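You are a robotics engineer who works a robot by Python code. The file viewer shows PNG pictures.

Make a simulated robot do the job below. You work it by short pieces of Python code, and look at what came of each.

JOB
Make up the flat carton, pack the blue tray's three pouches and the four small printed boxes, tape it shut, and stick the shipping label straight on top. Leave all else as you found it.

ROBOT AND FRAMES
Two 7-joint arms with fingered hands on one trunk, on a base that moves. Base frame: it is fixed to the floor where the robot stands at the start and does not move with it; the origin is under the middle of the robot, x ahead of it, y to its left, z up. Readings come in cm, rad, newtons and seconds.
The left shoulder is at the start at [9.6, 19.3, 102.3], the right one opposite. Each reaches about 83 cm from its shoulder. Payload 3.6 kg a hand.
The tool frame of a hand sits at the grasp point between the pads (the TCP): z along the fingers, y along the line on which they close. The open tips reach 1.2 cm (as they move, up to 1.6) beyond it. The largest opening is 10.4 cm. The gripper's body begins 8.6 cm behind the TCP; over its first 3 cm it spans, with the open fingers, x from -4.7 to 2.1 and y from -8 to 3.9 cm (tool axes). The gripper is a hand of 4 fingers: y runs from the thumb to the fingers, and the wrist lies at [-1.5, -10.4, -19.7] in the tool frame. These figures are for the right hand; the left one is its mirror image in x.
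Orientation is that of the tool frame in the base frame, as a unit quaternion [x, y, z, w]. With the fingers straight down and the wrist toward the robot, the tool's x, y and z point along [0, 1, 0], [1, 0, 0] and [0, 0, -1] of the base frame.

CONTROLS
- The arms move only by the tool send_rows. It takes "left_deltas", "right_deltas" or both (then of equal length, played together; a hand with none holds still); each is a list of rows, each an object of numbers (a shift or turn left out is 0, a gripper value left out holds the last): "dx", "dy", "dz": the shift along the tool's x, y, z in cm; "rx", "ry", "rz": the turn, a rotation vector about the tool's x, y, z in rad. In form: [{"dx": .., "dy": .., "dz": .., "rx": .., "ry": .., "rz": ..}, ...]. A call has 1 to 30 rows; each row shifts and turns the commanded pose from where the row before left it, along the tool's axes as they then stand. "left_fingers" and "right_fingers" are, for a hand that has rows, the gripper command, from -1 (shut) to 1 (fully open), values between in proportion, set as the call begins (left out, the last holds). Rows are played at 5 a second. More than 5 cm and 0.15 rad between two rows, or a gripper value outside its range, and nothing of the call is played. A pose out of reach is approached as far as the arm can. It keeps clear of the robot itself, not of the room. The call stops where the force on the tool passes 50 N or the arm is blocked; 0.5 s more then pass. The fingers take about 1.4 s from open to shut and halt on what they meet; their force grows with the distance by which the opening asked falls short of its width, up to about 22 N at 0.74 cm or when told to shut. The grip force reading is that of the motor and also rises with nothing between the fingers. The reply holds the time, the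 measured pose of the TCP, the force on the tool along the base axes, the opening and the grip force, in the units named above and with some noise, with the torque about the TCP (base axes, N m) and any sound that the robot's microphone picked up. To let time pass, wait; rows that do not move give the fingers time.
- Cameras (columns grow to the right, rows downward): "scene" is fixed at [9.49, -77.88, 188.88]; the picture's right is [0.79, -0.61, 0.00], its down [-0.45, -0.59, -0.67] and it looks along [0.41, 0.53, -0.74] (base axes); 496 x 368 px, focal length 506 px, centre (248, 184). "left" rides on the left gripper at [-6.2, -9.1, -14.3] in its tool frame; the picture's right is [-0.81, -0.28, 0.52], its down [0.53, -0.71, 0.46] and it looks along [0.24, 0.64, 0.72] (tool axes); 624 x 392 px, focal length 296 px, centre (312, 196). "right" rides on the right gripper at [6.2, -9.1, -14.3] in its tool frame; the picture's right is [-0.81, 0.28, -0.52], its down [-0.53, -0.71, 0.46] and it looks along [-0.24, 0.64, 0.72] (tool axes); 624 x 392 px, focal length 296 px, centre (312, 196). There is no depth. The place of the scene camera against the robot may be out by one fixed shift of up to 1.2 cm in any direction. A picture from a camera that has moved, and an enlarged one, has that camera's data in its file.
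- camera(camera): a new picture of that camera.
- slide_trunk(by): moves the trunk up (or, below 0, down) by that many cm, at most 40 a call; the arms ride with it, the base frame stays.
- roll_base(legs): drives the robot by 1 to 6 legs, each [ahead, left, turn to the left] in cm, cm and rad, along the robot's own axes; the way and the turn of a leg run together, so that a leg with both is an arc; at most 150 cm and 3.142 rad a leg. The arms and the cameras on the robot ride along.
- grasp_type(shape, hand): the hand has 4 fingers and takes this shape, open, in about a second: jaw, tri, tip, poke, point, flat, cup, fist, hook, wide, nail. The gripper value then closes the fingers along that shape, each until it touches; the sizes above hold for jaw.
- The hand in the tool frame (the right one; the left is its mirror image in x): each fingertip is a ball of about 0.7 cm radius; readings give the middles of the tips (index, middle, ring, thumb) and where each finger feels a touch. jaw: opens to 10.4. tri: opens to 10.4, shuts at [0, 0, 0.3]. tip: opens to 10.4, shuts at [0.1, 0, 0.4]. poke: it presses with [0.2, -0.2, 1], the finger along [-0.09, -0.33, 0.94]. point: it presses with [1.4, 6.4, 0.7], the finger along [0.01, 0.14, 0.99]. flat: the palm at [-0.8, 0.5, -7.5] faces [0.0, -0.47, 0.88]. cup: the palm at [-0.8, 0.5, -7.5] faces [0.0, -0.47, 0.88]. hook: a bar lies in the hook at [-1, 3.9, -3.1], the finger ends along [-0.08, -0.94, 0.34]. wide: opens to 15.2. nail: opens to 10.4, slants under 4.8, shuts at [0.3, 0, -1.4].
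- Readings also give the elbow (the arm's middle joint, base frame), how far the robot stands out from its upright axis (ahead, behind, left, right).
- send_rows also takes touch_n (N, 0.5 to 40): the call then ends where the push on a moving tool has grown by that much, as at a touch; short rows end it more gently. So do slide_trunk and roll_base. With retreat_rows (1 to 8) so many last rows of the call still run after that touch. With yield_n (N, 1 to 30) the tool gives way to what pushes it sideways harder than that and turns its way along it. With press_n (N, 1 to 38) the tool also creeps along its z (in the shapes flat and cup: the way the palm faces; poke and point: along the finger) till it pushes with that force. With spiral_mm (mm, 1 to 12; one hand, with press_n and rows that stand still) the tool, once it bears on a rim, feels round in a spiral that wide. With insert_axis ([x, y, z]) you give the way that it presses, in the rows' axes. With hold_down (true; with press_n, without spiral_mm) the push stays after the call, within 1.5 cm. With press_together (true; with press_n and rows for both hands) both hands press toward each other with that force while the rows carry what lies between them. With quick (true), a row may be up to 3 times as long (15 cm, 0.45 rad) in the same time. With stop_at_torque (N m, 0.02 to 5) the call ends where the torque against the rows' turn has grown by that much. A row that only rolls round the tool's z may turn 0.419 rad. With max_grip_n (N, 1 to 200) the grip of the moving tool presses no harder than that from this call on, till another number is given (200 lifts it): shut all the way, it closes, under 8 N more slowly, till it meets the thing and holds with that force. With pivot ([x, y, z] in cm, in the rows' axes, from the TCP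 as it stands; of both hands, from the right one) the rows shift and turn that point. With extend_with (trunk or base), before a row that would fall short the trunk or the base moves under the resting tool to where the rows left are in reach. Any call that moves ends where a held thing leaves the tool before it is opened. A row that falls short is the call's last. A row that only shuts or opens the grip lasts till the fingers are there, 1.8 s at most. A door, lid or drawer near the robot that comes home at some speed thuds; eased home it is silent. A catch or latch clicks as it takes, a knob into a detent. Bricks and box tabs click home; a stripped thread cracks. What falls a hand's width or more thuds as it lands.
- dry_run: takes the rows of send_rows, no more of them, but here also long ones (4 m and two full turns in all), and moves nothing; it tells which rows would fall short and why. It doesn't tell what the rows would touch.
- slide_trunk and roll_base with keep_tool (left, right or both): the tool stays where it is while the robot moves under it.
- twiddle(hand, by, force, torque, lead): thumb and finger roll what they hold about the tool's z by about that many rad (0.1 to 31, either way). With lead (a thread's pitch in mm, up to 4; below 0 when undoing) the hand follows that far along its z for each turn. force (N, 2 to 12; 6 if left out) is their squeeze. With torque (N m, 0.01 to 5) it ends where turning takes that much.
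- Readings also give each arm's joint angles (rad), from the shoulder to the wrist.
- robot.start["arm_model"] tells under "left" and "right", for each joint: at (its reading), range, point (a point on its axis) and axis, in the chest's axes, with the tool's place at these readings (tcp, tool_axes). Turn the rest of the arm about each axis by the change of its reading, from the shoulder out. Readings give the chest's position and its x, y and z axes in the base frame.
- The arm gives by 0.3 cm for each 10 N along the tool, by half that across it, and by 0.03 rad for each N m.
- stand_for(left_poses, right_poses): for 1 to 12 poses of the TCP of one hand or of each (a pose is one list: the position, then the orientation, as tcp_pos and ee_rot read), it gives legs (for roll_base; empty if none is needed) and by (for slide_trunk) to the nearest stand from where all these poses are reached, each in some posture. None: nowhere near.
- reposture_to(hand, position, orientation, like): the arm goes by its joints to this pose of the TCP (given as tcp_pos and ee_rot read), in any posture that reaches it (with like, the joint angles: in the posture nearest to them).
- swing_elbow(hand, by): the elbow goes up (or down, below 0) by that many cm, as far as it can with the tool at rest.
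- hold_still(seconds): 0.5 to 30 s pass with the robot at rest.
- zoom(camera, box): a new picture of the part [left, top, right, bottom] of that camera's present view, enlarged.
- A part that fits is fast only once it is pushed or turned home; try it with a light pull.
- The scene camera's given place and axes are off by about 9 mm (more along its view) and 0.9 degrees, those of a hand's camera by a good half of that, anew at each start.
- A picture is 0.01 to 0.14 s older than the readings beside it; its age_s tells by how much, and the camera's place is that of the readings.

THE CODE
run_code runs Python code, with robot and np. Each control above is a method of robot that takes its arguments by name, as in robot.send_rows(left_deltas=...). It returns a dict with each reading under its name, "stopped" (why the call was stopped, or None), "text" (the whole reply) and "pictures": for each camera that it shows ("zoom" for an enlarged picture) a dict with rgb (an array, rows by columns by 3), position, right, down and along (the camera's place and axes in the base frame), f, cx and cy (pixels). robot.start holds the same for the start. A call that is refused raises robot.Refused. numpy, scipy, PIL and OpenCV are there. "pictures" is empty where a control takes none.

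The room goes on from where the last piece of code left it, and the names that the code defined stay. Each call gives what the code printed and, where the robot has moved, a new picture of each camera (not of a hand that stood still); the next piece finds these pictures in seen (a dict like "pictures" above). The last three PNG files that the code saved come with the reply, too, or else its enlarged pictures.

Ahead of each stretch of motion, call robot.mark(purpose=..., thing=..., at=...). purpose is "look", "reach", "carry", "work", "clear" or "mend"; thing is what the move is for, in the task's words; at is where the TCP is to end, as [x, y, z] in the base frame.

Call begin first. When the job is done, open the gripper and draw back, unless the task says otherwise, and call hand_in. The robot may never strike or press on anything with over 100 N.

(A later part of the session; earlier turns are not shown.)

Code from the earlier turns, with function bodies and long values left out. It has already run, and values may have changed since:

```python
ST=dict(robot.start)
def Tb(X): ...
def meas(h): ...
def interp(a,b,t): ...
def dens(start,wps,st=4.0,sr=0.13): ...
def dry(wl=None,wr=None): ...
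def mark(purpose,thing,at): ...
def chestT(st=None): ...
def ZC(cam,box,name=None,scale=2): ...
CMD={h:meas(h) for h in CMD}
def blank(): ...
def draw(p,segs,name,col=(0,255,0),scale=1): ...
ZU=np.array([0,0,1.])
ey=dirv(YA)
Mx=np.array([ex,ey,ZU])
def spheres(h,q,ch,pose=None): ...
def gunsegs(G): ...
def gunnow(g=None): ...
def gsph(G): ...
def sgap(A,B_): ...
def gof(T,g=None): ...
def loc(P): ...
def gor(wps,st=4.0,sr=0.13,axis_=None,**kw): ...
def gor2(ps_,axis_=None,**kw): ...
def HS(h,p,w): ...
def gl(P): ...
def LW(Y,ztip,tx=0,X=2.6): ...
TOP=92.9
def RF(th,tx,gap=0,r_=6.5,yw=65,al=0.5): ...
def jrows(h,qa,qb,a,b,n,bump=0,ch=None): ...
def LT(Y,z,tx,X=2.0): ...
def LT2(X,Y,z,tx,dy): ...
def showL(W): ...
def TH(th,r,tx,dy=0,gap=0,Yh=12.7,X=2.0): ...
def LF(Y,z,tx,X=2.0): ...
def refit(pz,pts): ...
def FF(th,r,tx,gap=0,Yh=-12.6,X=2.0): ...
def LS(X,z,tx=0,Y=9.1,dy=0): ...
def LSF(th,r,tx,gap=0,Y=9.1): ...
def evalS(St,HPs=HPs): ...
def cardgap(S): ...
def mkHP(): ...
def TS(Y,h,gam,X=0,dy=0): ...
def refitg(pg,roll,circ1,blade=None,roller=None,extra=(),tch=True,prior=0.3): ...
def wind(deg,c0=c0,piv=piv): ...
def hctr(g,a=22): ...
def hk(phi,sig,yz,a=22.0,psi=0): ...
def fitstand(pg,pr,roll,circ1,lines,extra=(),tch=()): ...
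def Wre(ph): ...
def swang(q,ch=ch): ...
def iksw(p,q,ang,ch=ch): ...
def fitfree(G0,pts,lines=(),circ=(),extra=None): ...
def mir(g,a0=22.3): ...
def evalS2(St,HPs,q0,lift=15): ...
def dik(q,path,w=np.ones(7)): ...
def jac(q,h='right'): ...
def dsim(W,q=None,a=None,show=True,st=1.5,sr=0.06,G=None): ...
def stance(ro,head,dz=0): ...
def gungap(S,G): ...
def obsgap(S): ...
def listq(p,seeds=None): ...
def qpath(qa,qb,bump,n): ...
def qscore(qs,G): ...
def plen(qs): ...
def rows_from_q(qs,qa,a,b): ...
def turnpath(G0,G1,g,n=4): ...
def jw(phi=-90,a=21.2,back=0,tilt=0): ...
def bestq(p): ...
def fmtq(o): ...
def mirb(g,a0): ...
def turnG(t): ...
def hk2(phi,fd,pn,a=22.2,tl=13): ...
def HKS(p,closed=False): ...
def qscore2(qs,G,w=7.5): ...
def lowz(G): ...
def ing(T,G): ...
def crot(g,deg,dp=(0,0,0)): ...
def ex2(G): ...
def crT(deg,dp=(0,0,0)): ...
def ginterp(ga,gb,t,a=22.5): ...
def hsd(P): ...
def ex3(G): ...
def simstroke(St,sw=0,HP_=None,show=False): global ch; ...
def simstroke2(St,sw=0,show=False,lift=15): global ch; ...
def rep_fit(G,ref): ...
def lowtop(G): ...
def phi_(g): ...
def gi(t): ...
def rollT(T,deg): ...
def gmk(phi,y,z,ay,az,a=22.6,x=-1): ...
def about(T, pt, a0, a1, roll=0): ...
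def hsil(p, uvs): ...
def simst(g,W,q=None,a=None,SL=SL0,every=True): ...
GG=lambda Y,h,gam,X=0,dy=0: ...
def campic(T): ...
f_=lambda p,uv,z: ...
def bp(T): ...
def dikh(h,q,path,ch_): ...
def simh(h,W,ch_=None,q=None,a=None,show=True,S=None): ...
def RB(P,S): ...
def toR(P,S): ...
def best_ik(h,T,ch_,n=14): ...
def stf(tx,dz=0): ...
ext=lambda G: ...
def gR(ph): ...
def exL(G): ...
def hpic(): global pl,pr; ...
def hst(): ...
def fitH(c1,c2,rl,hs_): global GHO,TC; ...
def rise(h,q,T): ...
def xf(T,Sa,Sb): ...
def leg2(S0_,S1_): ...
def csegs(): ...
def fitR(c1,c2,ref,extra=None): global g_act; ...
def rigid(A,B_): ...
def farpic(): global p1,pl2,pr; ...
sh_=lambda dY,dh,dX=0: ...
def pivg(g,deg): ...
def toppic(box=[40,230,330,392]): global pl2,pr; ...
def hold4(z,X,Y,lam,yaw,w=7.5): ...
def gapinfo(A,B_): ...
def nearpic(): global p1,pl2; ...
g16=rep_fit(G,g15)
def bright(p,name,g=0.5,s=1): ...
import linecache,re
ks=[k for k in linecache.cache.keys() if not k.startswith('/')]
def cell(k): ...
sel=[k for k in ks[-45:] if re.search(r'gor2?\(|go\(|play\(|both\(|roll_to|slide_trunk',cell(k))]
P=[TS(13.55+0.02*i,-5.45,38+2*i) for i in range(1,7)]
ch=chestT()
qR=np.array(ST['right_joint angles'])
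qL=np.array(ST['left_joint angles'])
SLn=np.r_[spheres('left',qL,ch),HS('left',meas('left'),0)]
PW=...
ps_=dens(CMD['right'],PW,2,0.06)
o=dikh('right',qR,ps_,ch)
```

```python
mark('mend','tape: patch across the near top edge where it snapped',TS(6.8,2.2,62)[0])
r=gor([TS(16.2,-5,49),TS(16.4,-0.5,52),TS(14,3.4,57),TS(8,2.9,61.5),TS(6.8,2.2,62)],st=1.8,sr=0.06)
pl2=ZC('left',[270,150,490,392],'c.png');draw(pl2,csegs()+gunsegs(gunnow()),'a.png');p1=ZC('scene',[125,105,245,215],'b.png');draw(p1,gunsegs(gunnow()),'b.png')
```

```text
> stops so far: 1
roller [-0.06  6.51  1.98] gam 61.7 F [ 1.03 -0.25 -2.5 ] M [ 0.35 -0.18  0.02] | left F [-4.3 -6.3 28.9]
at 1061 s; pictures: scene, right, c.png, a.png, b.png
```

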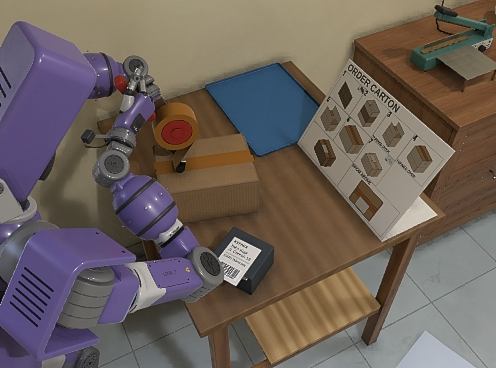

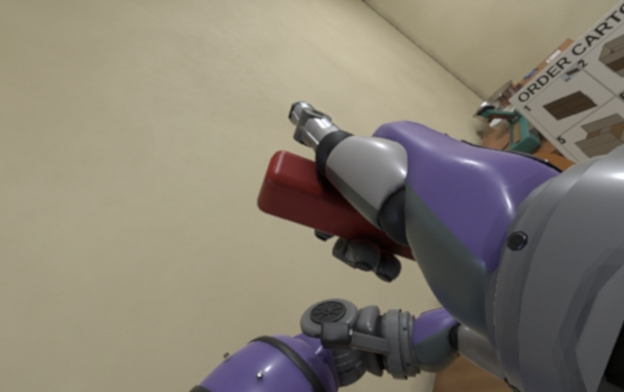

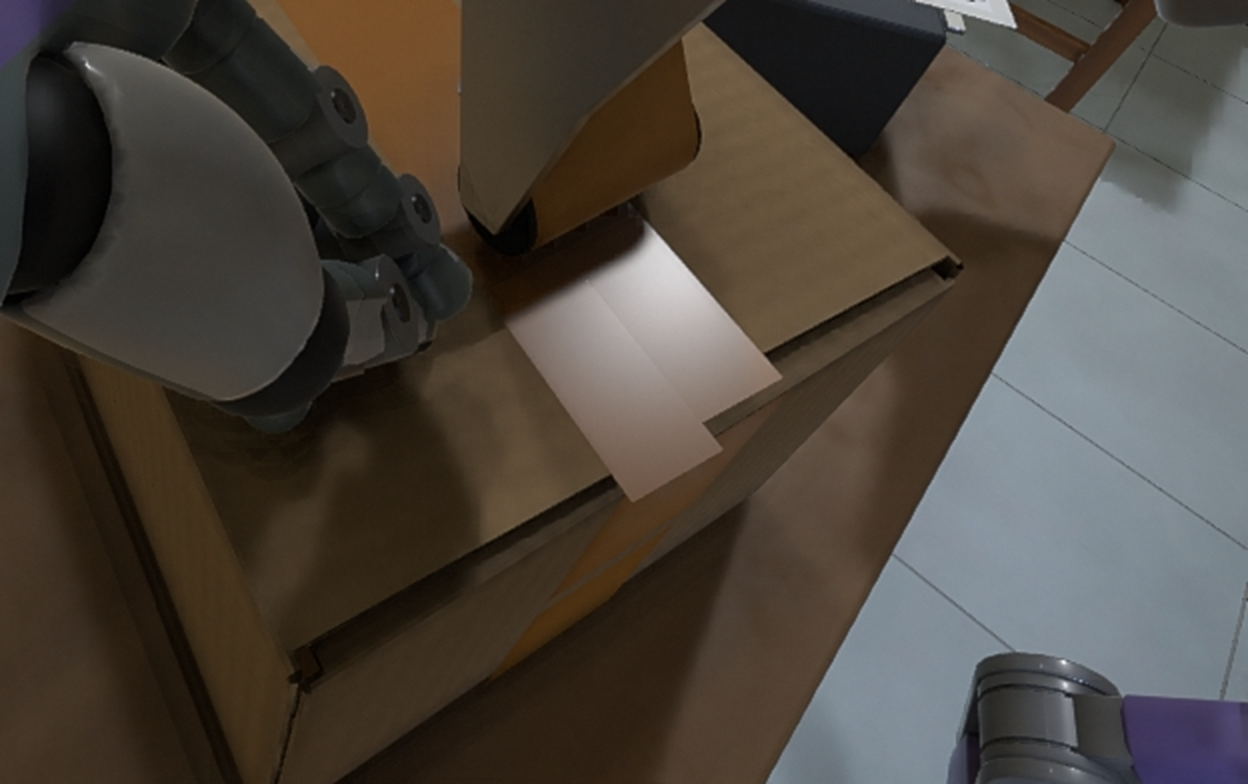

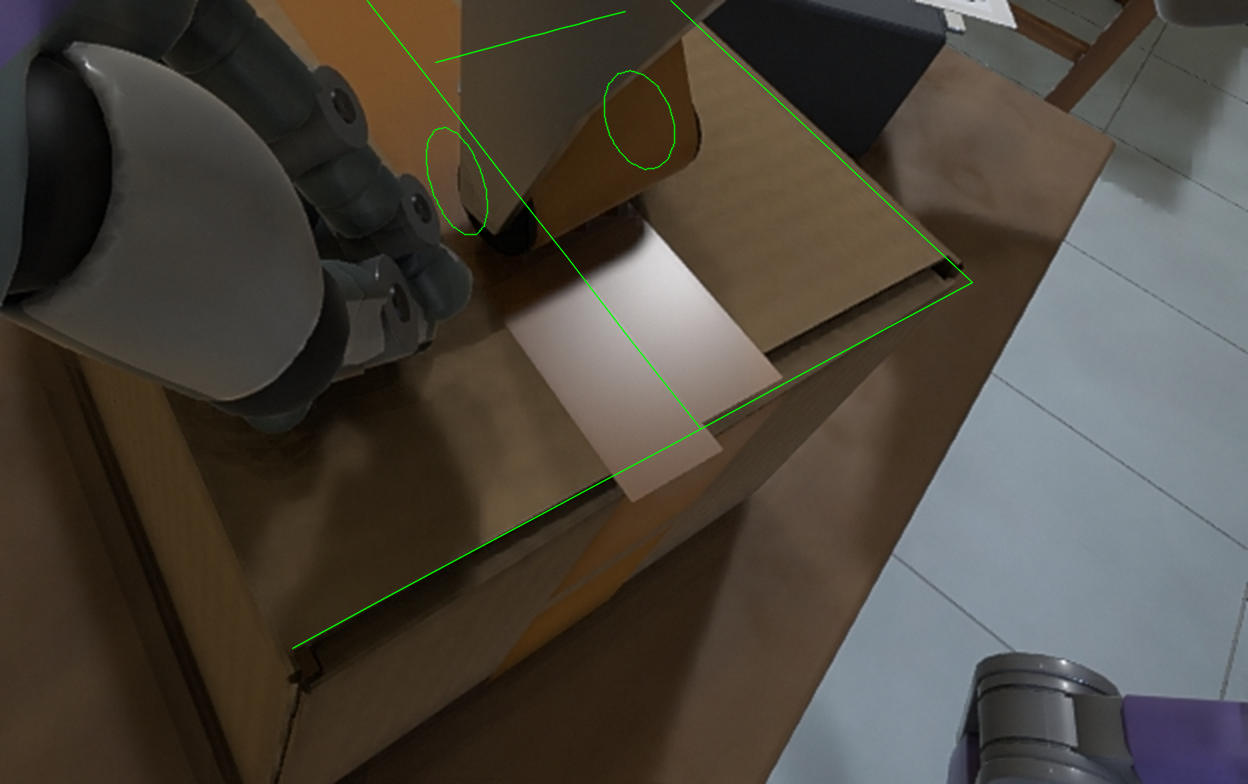

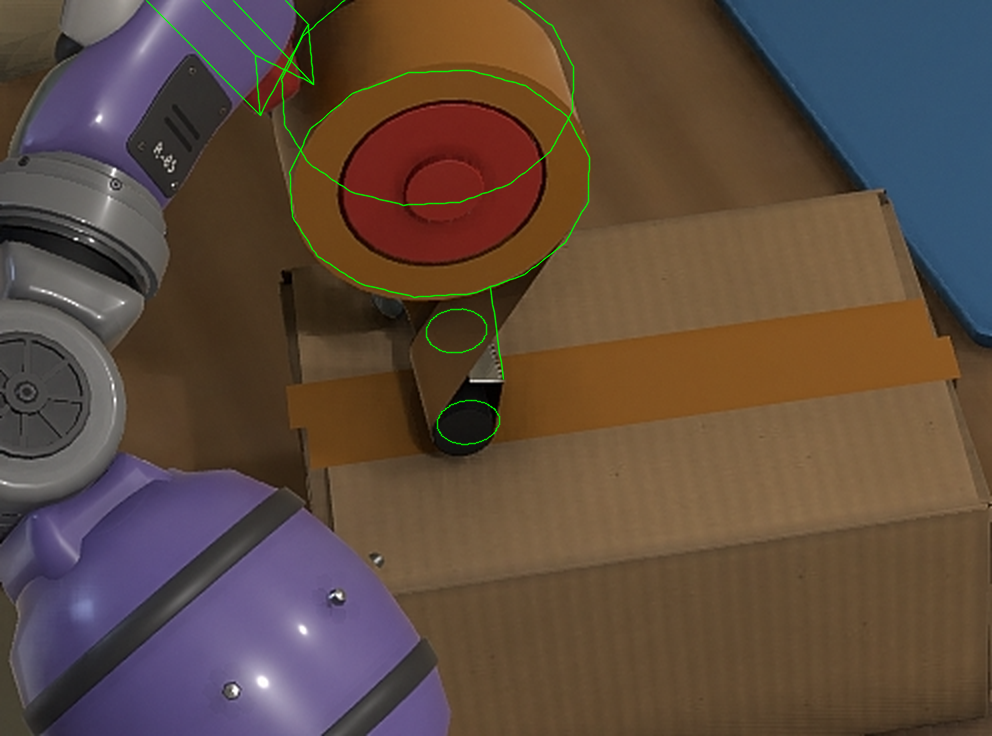

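```python
ks=[k for k in linecache.cache.keys() if not k.startswith('/')]
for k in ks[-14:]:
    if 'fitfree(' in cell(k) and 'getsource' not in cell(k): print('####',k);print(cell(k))
pr=ZC('right',[230,80,450,280],'c.png');draw(pr,gunsegs(gunnow()),'c.png')
pl2=ZC('left',[320,160,420,240],'a.png');p1=ZC('scene',[150,115,210,180],'b.png')
print(ST['right_fingertips'])
```

```text
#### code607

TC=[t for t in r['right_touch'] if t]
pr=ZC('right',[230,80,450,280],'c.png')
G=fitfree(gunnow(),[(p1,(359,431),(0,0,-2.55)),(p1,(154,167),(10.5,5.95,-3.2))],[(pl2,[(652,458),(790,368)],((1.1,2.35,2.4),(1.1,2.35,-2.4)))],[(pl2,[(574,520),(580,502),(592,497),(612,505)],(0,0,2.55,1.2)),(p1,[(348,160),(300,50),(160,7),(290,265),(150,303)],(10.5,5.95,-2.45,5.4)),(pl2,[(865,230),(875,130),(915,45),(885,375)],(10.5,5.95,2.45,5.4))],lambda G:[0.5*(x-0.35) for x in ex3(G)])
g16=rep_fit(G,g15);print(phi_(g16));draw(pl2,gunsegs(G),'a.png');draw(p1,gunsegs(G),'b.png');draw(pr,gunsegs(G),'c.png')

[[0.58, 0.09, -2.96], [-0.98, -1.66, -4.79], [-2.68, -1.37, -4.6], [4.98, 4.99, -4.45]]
at 1061 s; pictures: c.png, a.png, b.png
```

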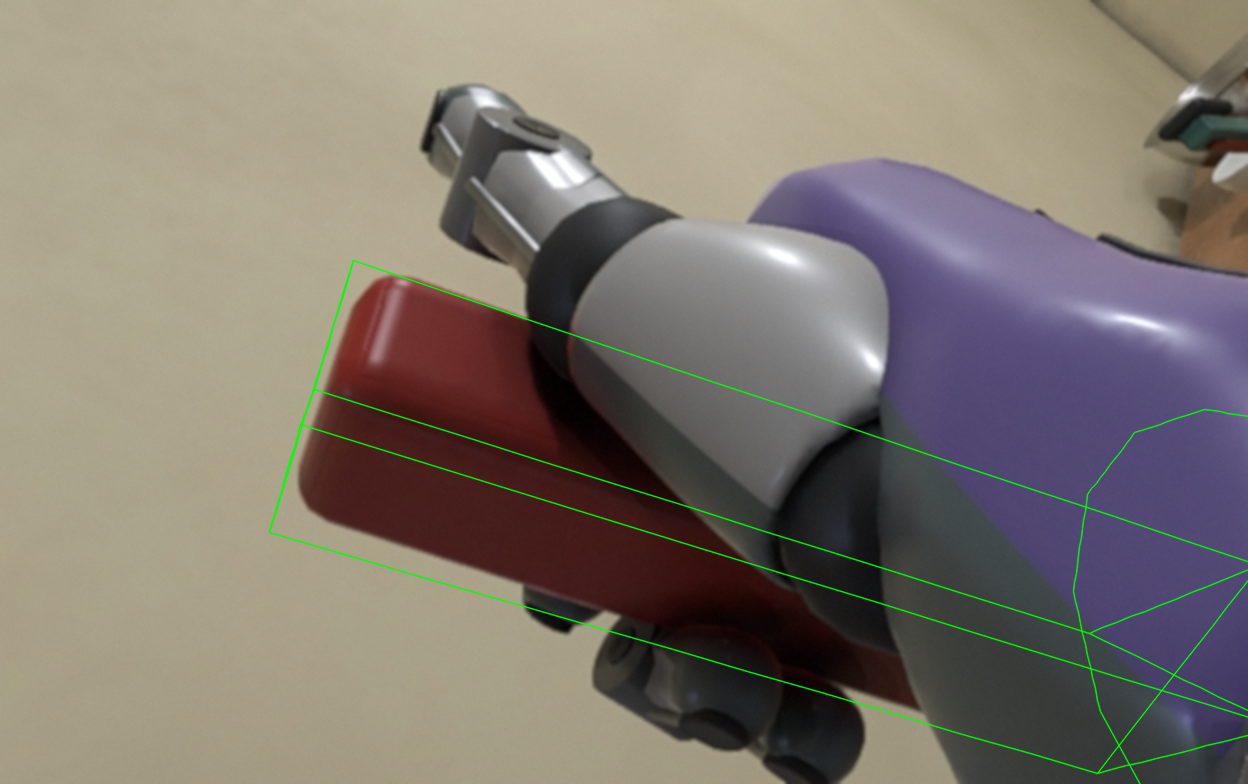

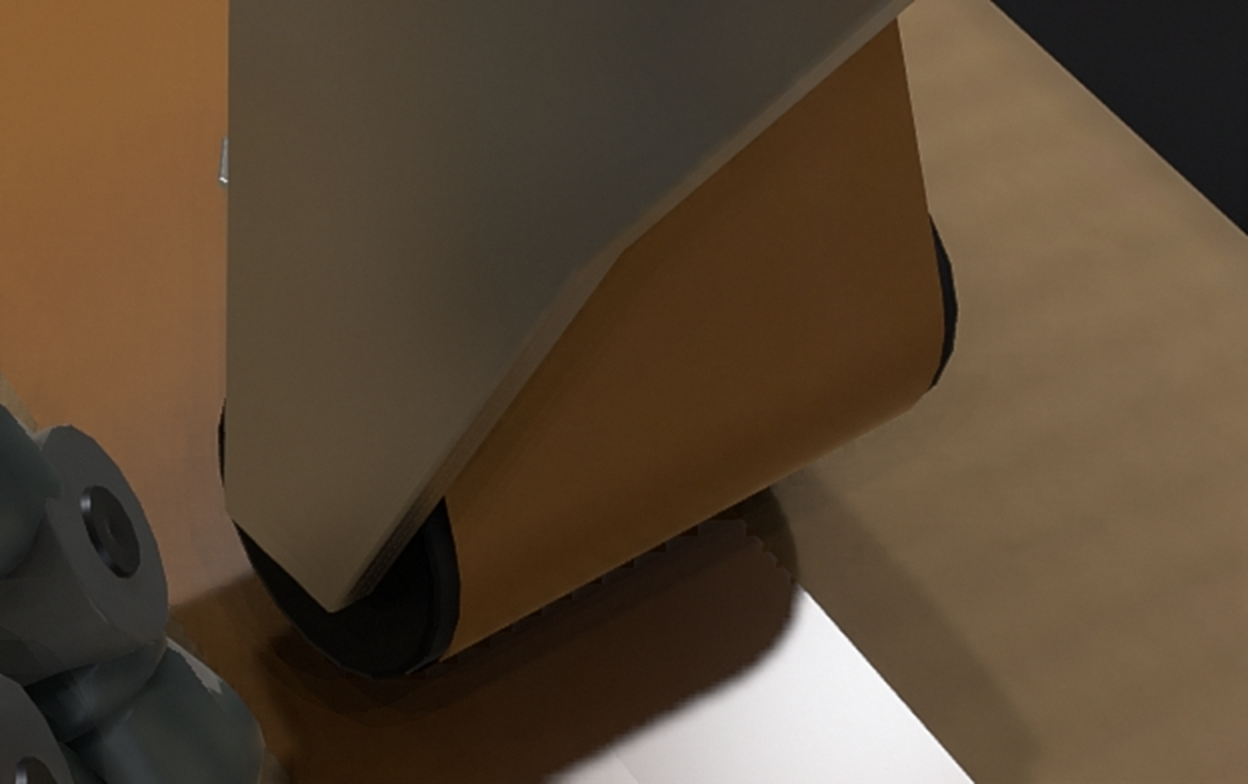

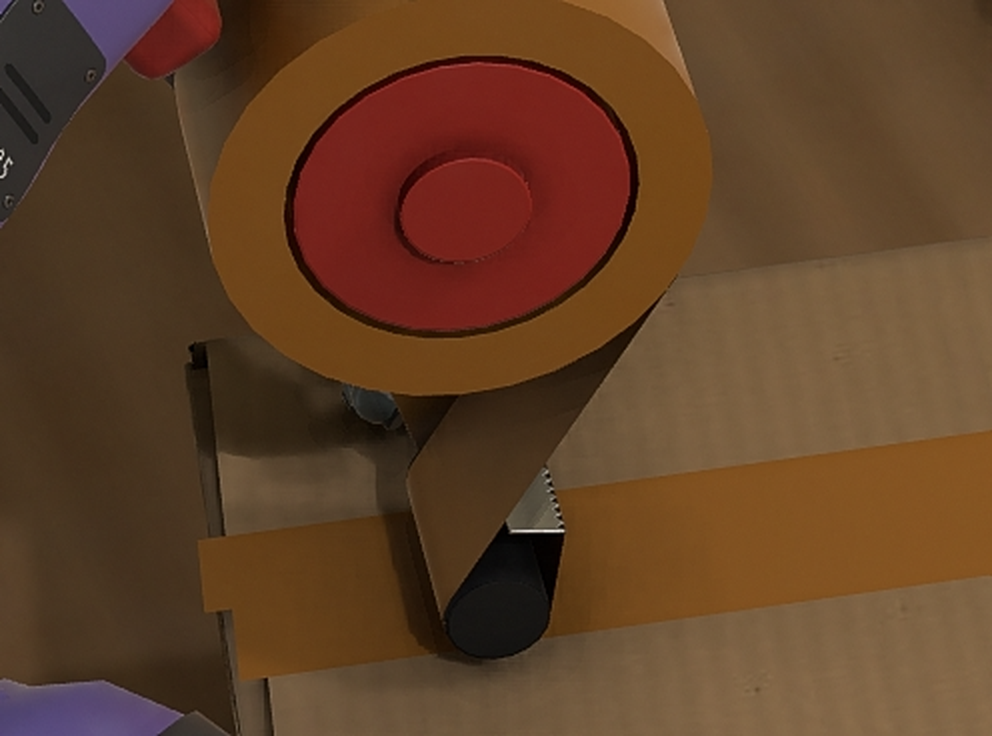

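```python
TC=[t for t in r['right_touch'] if t];print(r['right_touch'],r.get('left_touch'))
G=fitfree(gunnow(),[(p1,(497,619),(0,0,-2.55)),(p1,(466,210),(10.5,5.95,-3.2)),(p1,(564,531),(1.1,2.35,-2.5)),(pl2,(224,182),(1.1,2.35,2.5))],[],[(pl2,[(220,440),(260,580),(340,665),(400,675),(445,560),(425,655)],(0,0,2.55,1.2)),(pl2,[(945,250),(956,310),(948,360)],(0,0,-2.55,1.2)),(p1,[(210,210),(300,360),(440,394),(640,320),(712,160),(600,10)],(10.5,5.95,-2.45,5.4))],lambda G:[0.5*(x-0.35) for x in ex3(G)])
g17=rep_fit(G,g16);print(phi_(g17));draw(pl2,gunsegs(G),'a.png');draw(p1,gunsegs(G),'b.png')
S_=gsph(G);print(gapinfo(SLn,S_) if 'gapinfo' in globals() else '')
```

```text
[[0.75, -0.04, -3.31], [-0.87, -0.59, -3.62], [-2.57, -0.48, -3.91], [3.16, 0.79, -6.21]] [None, None, [2.92, -1.02, -0.05], None]
res [ 0.08  0.01  0.03  0.1  -0.09  0.13  0.07 -0.03  0.    0.03  0.02  0.01  0.09  0.02  0.03  0.04  0.06  0.11  0.06  0.03  0.12  0.03  0.11 -0.17  0.07  0.16 -0.08]
roller [-0.65  6.93  1.82] c axis [ 0.99  0.11 -0.06] gam 63.0 g [25.29  2.78  4.96] [-1.91  0.94 -5.61] vs ref [-7.   0.3 -1.3] [0.02 0.49 0.67 0.19]
3.941119319763857
(1.8, 14, 2)
at 1061 s; pictures: a.png, b.png
```

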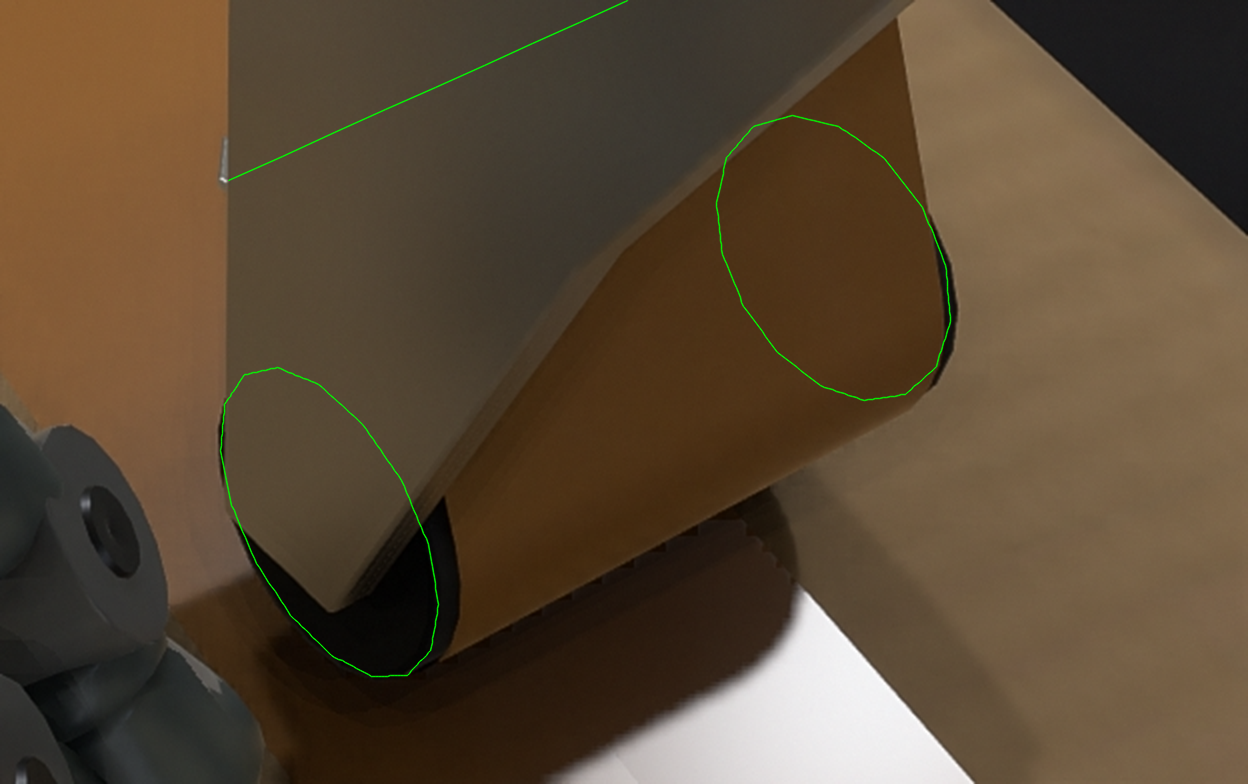

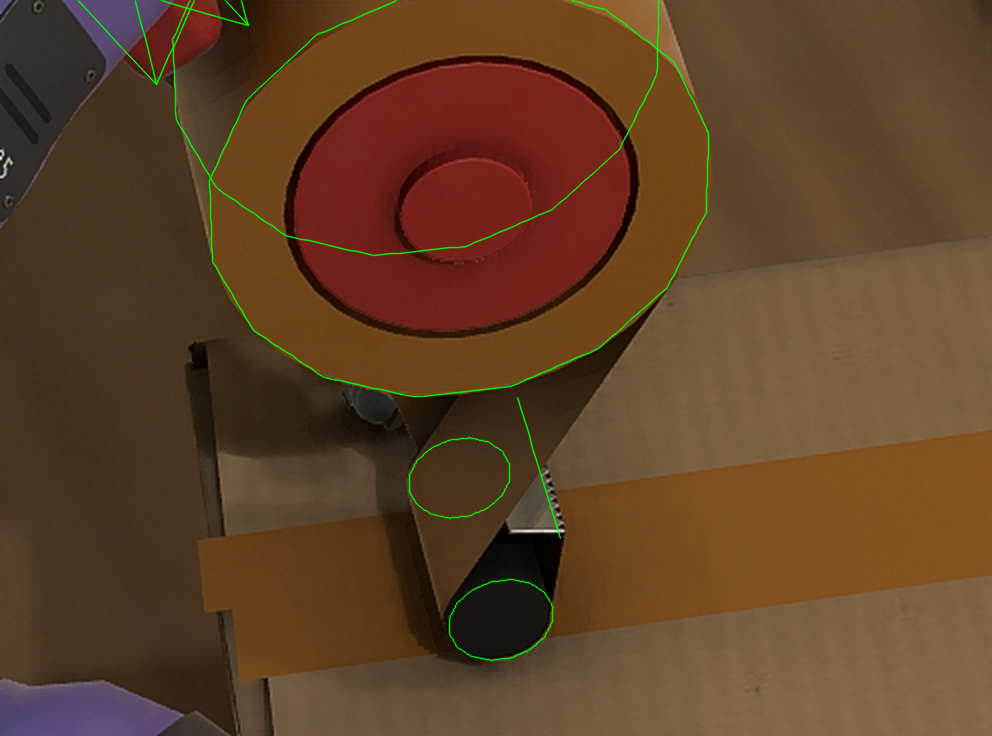

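```python
g_act=g17
w=TS(6.9,1.05,60,0,1)
r=gor2([interp(CMD['right'],TS(6.9,1.9,60,0,1),0.5),TS(6.9,1.8,60,0,1),TS(6.9,1.35,60,0,1)])
r=gor2([w]*5,axis_=-ZU,press_n=6.5);hc_=(loc(gof(CMD['right'])[0])-[0,0,TOP]);print('cmd',hc_,(Mx@Tb(r['right_mean force'])).round(2))
n=9;P=[TS(6.9+(12.5-6.9)*t,min(hc_[2],1.0)-0.25*t,60-8*t,0,1+t) for t in np.arange(1,n+1)/n]
r=gor2(P+[P[-1]]*2,axis_=-ZU,press_n=6.5);print('cmd',loc(gof(CMD['right'])[0])-[0,0,TOP],(Mx@Tb(r['right_mean force'])).round(2))
nearpic()
```

```text
roller [0.19 6.38 1.4 ] gam 59.2 F [-0.27  0.31 -1.5 ] M [ 0.16 -0.11 -0.01] | left F [-4.6 -5.9 27.6]
  > right_mean force: [-0.6, 0.63, 2.63]
  > heard: rip
roller [0.05 6.3  1.33] gam 58.6 F [0.25 1.26 3.7 ] M [-0.19  0.12 -0.01] | left F [-4.8 -6.6 29. ]
cmd [0.12 6.86 1.06] [0.28 0.82 2.63]
  > right_mean force: [0.22, 0.08, 1.83]
  > heard: rip, rip
roller [-0.12 12.12  1.15] gam 51.0 F [0.43 0.9  3.3 ] M [-0.34  0.17  0.  ] | left F [-4.2 -6.7 27.8]
cmd [-0.07 12.49  0.9 ] [ 0.17 -0.16  1.83]
at 1066 s; pictures: scene, right, c.png, a.png, b.png
```

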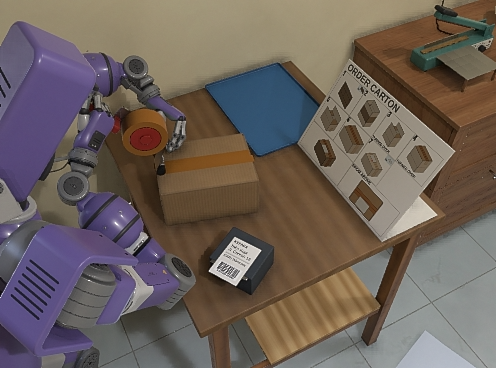

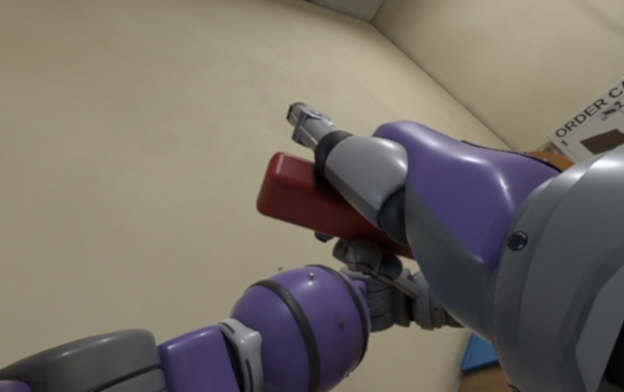

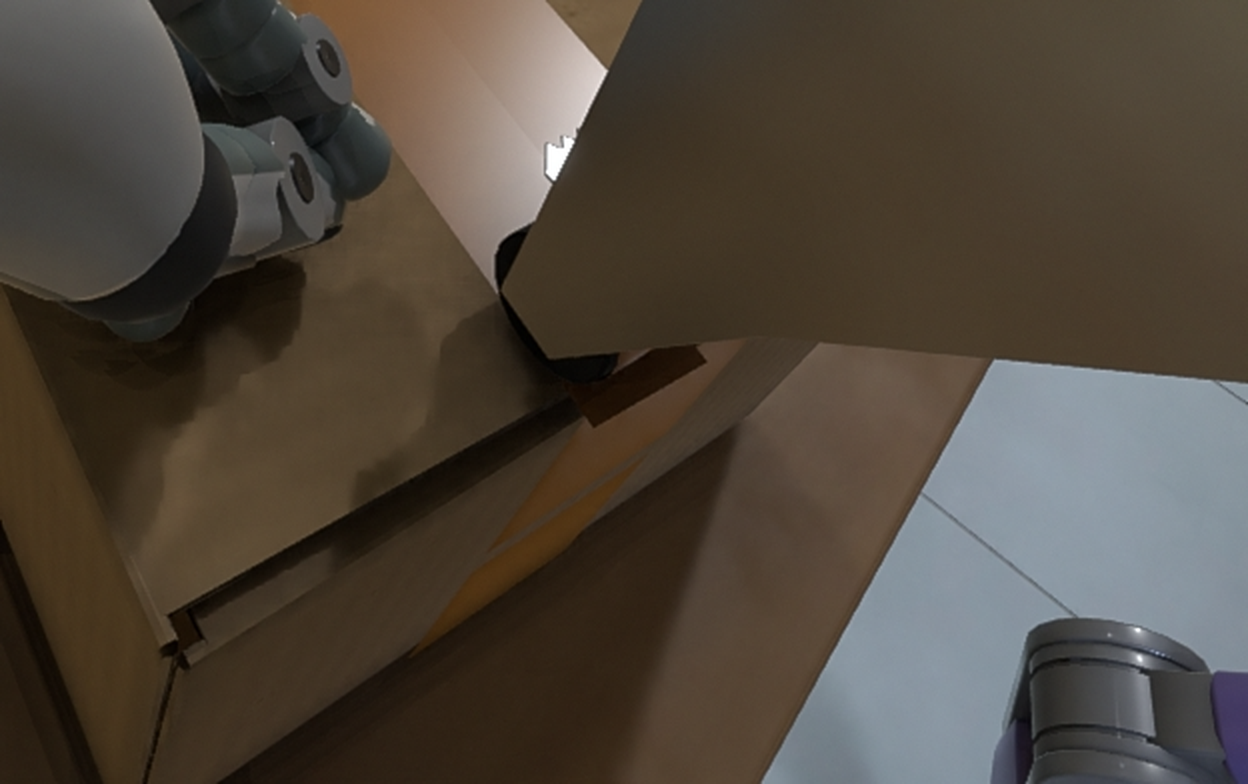

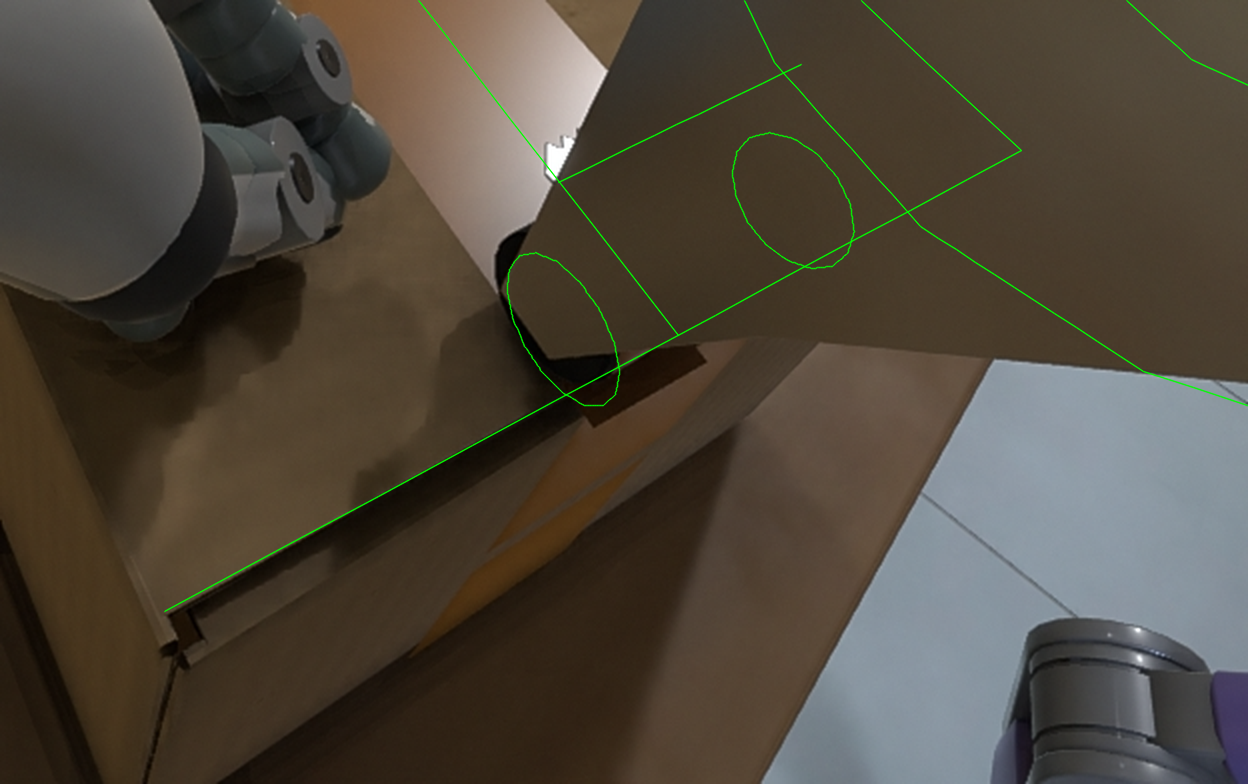

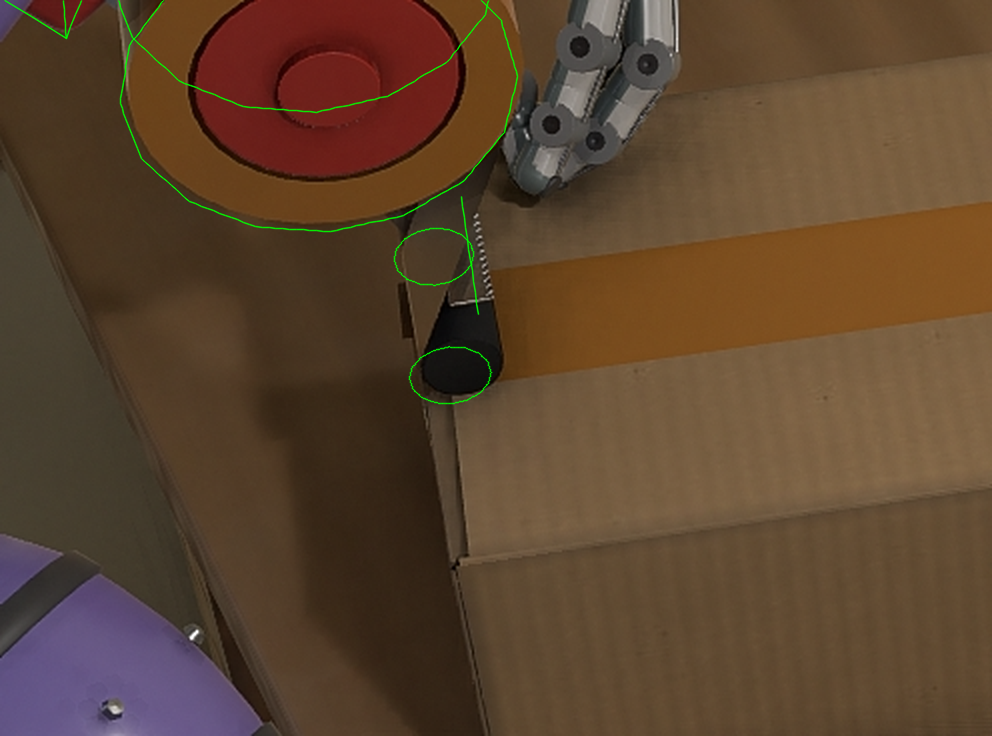

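```python
P=[TS(*x,0,2) for x in[(13.0,0.9,49),(13.5,0.9,46),(13.95,0.8,43),(14.3,0.6,40),(14.5,0.35,37),(14.55,0.1,34),(14.4,0.0,31),(14.1,0.0,29.5),(13.85,0.0,29)]]
r=gor2(P+[P[-1]]*2);print((Mx@Tb(r['right_mean force'])).round(2),np.array(ST['right_joint angles']),ST['right_fingertips'])
nearpic()
```

```text
> right_mean force: [-2.84, 1.8, -3.85]
roller [ 0.07 13.99 -0.26] gam 29.7 F [-0.44  2.36 -4.5 ] M [ 0.99 -0.15 -0.18] | left F [-5.  -6.1 28.6]
[ 0.28  3.35 -3.85] [ 1.1  -0.   -1.54  1.88 -1.46 -1.04  2.4 ] [[0.57, -0.13, -2.87], [-0.97, -1.73, -4.89], [-2.71, -1.51, -4.73], [5.05, 5.04, -4.49]]
at 1068 s; pictures: scene, right, c.png, a.png, b.png
```

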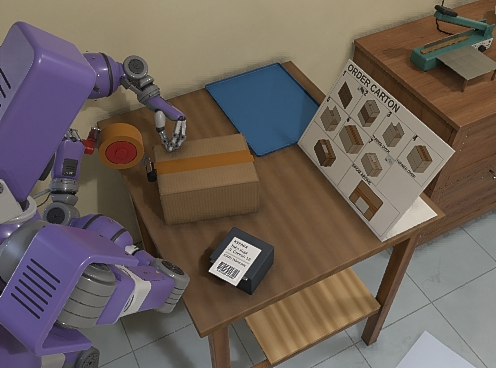

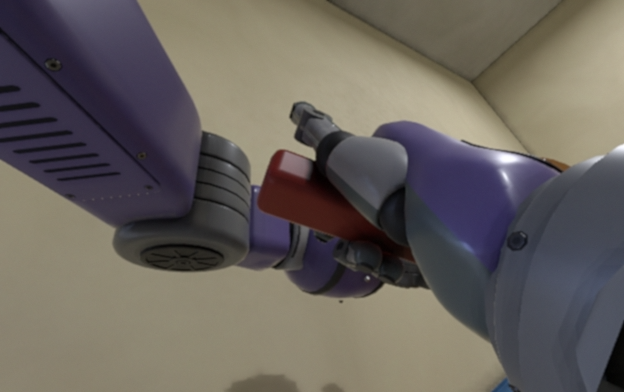

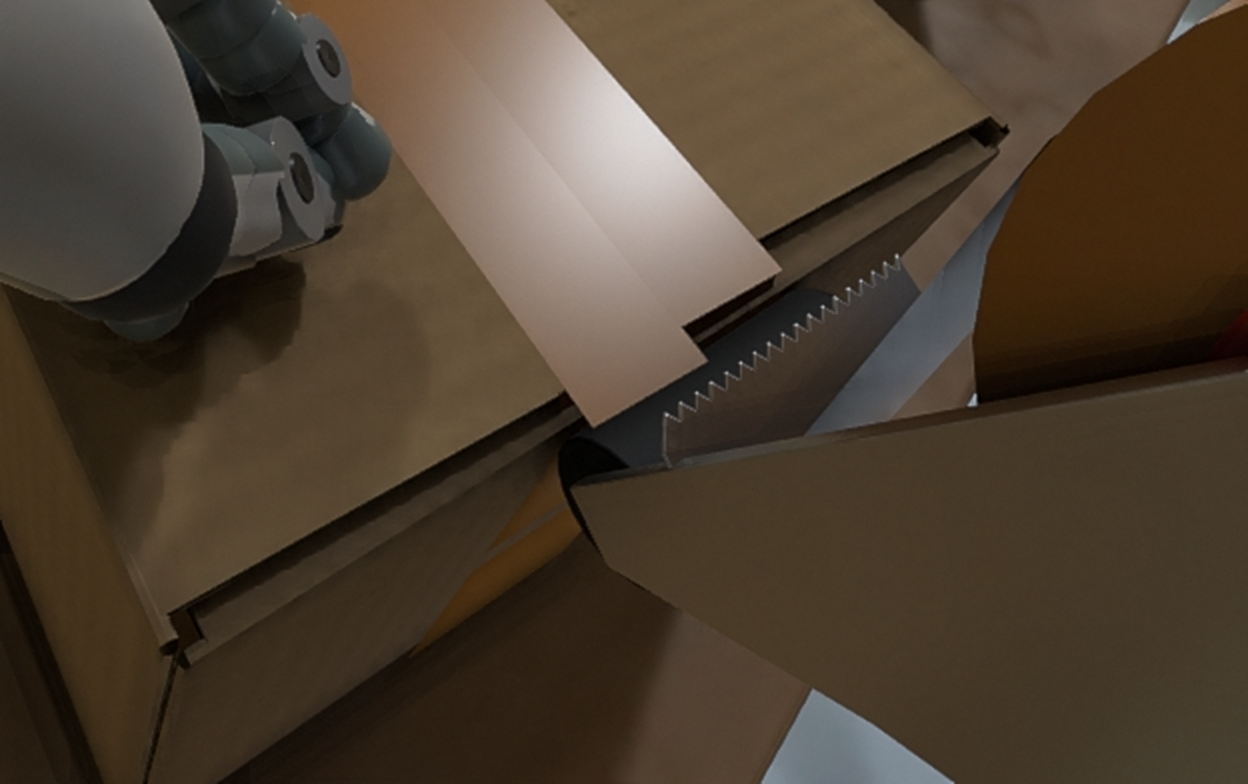

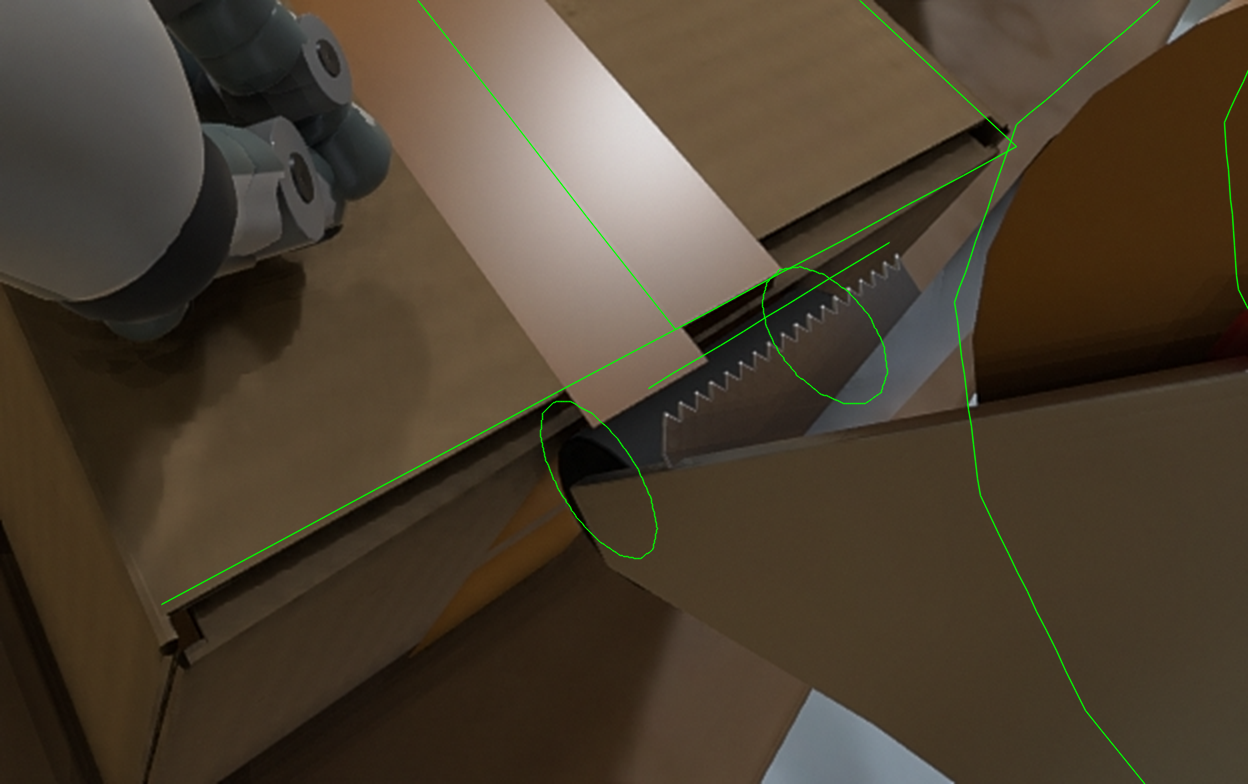

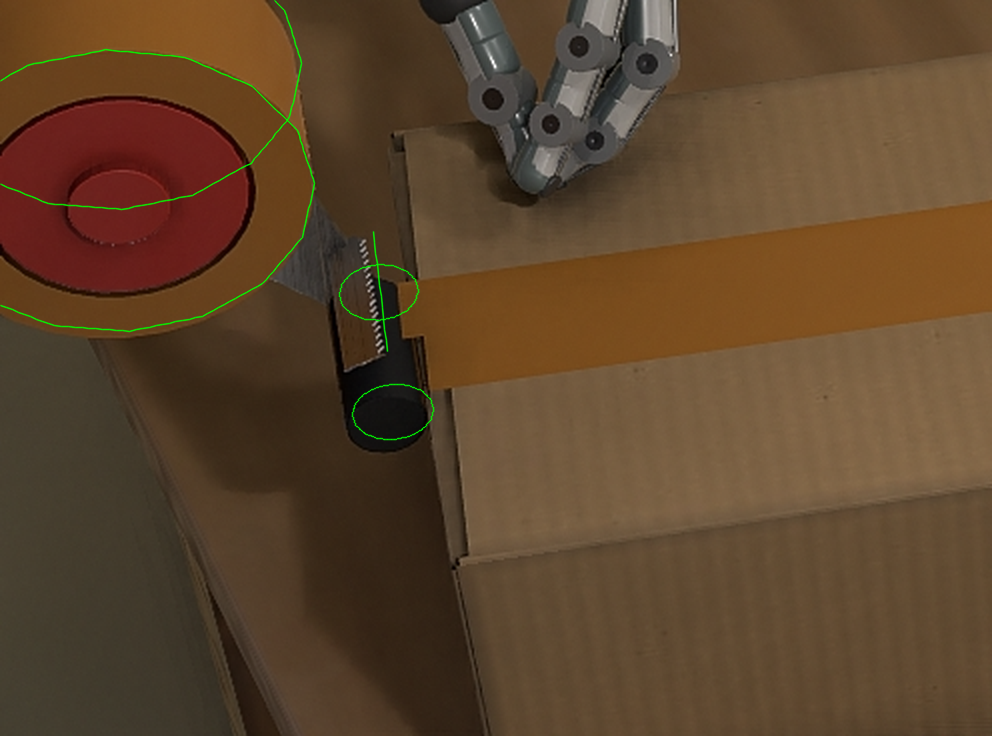

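```python
P=[TS(13.7,0,29,0,2),TS(13.62,0,29,0,2)]+[TS(13.6,h,29,0,2) for h in np.arange(-0.45,-5.7,-0.52)]
r=gor2(P+[P[-1]],axis_=-ey,press_n=4.8);print('cmd',loc(gof(CMD['right'])[0])-[0,0,TOP])
nearpic()
```

```text
> heard: rip, rip, snap, rip
roller [-0.02 13.86 -6.05] gam 29.9 F [-0.55  3.43 -3.5 ] M [ 1.06 -0.13 -0.3 ] | left F [-4.8 -7.2 28.8]
cmd [ 0.09 13.59 -5.7 ]
at 1071 s; pictures: scene, right, c.png, a.png, b.png
```

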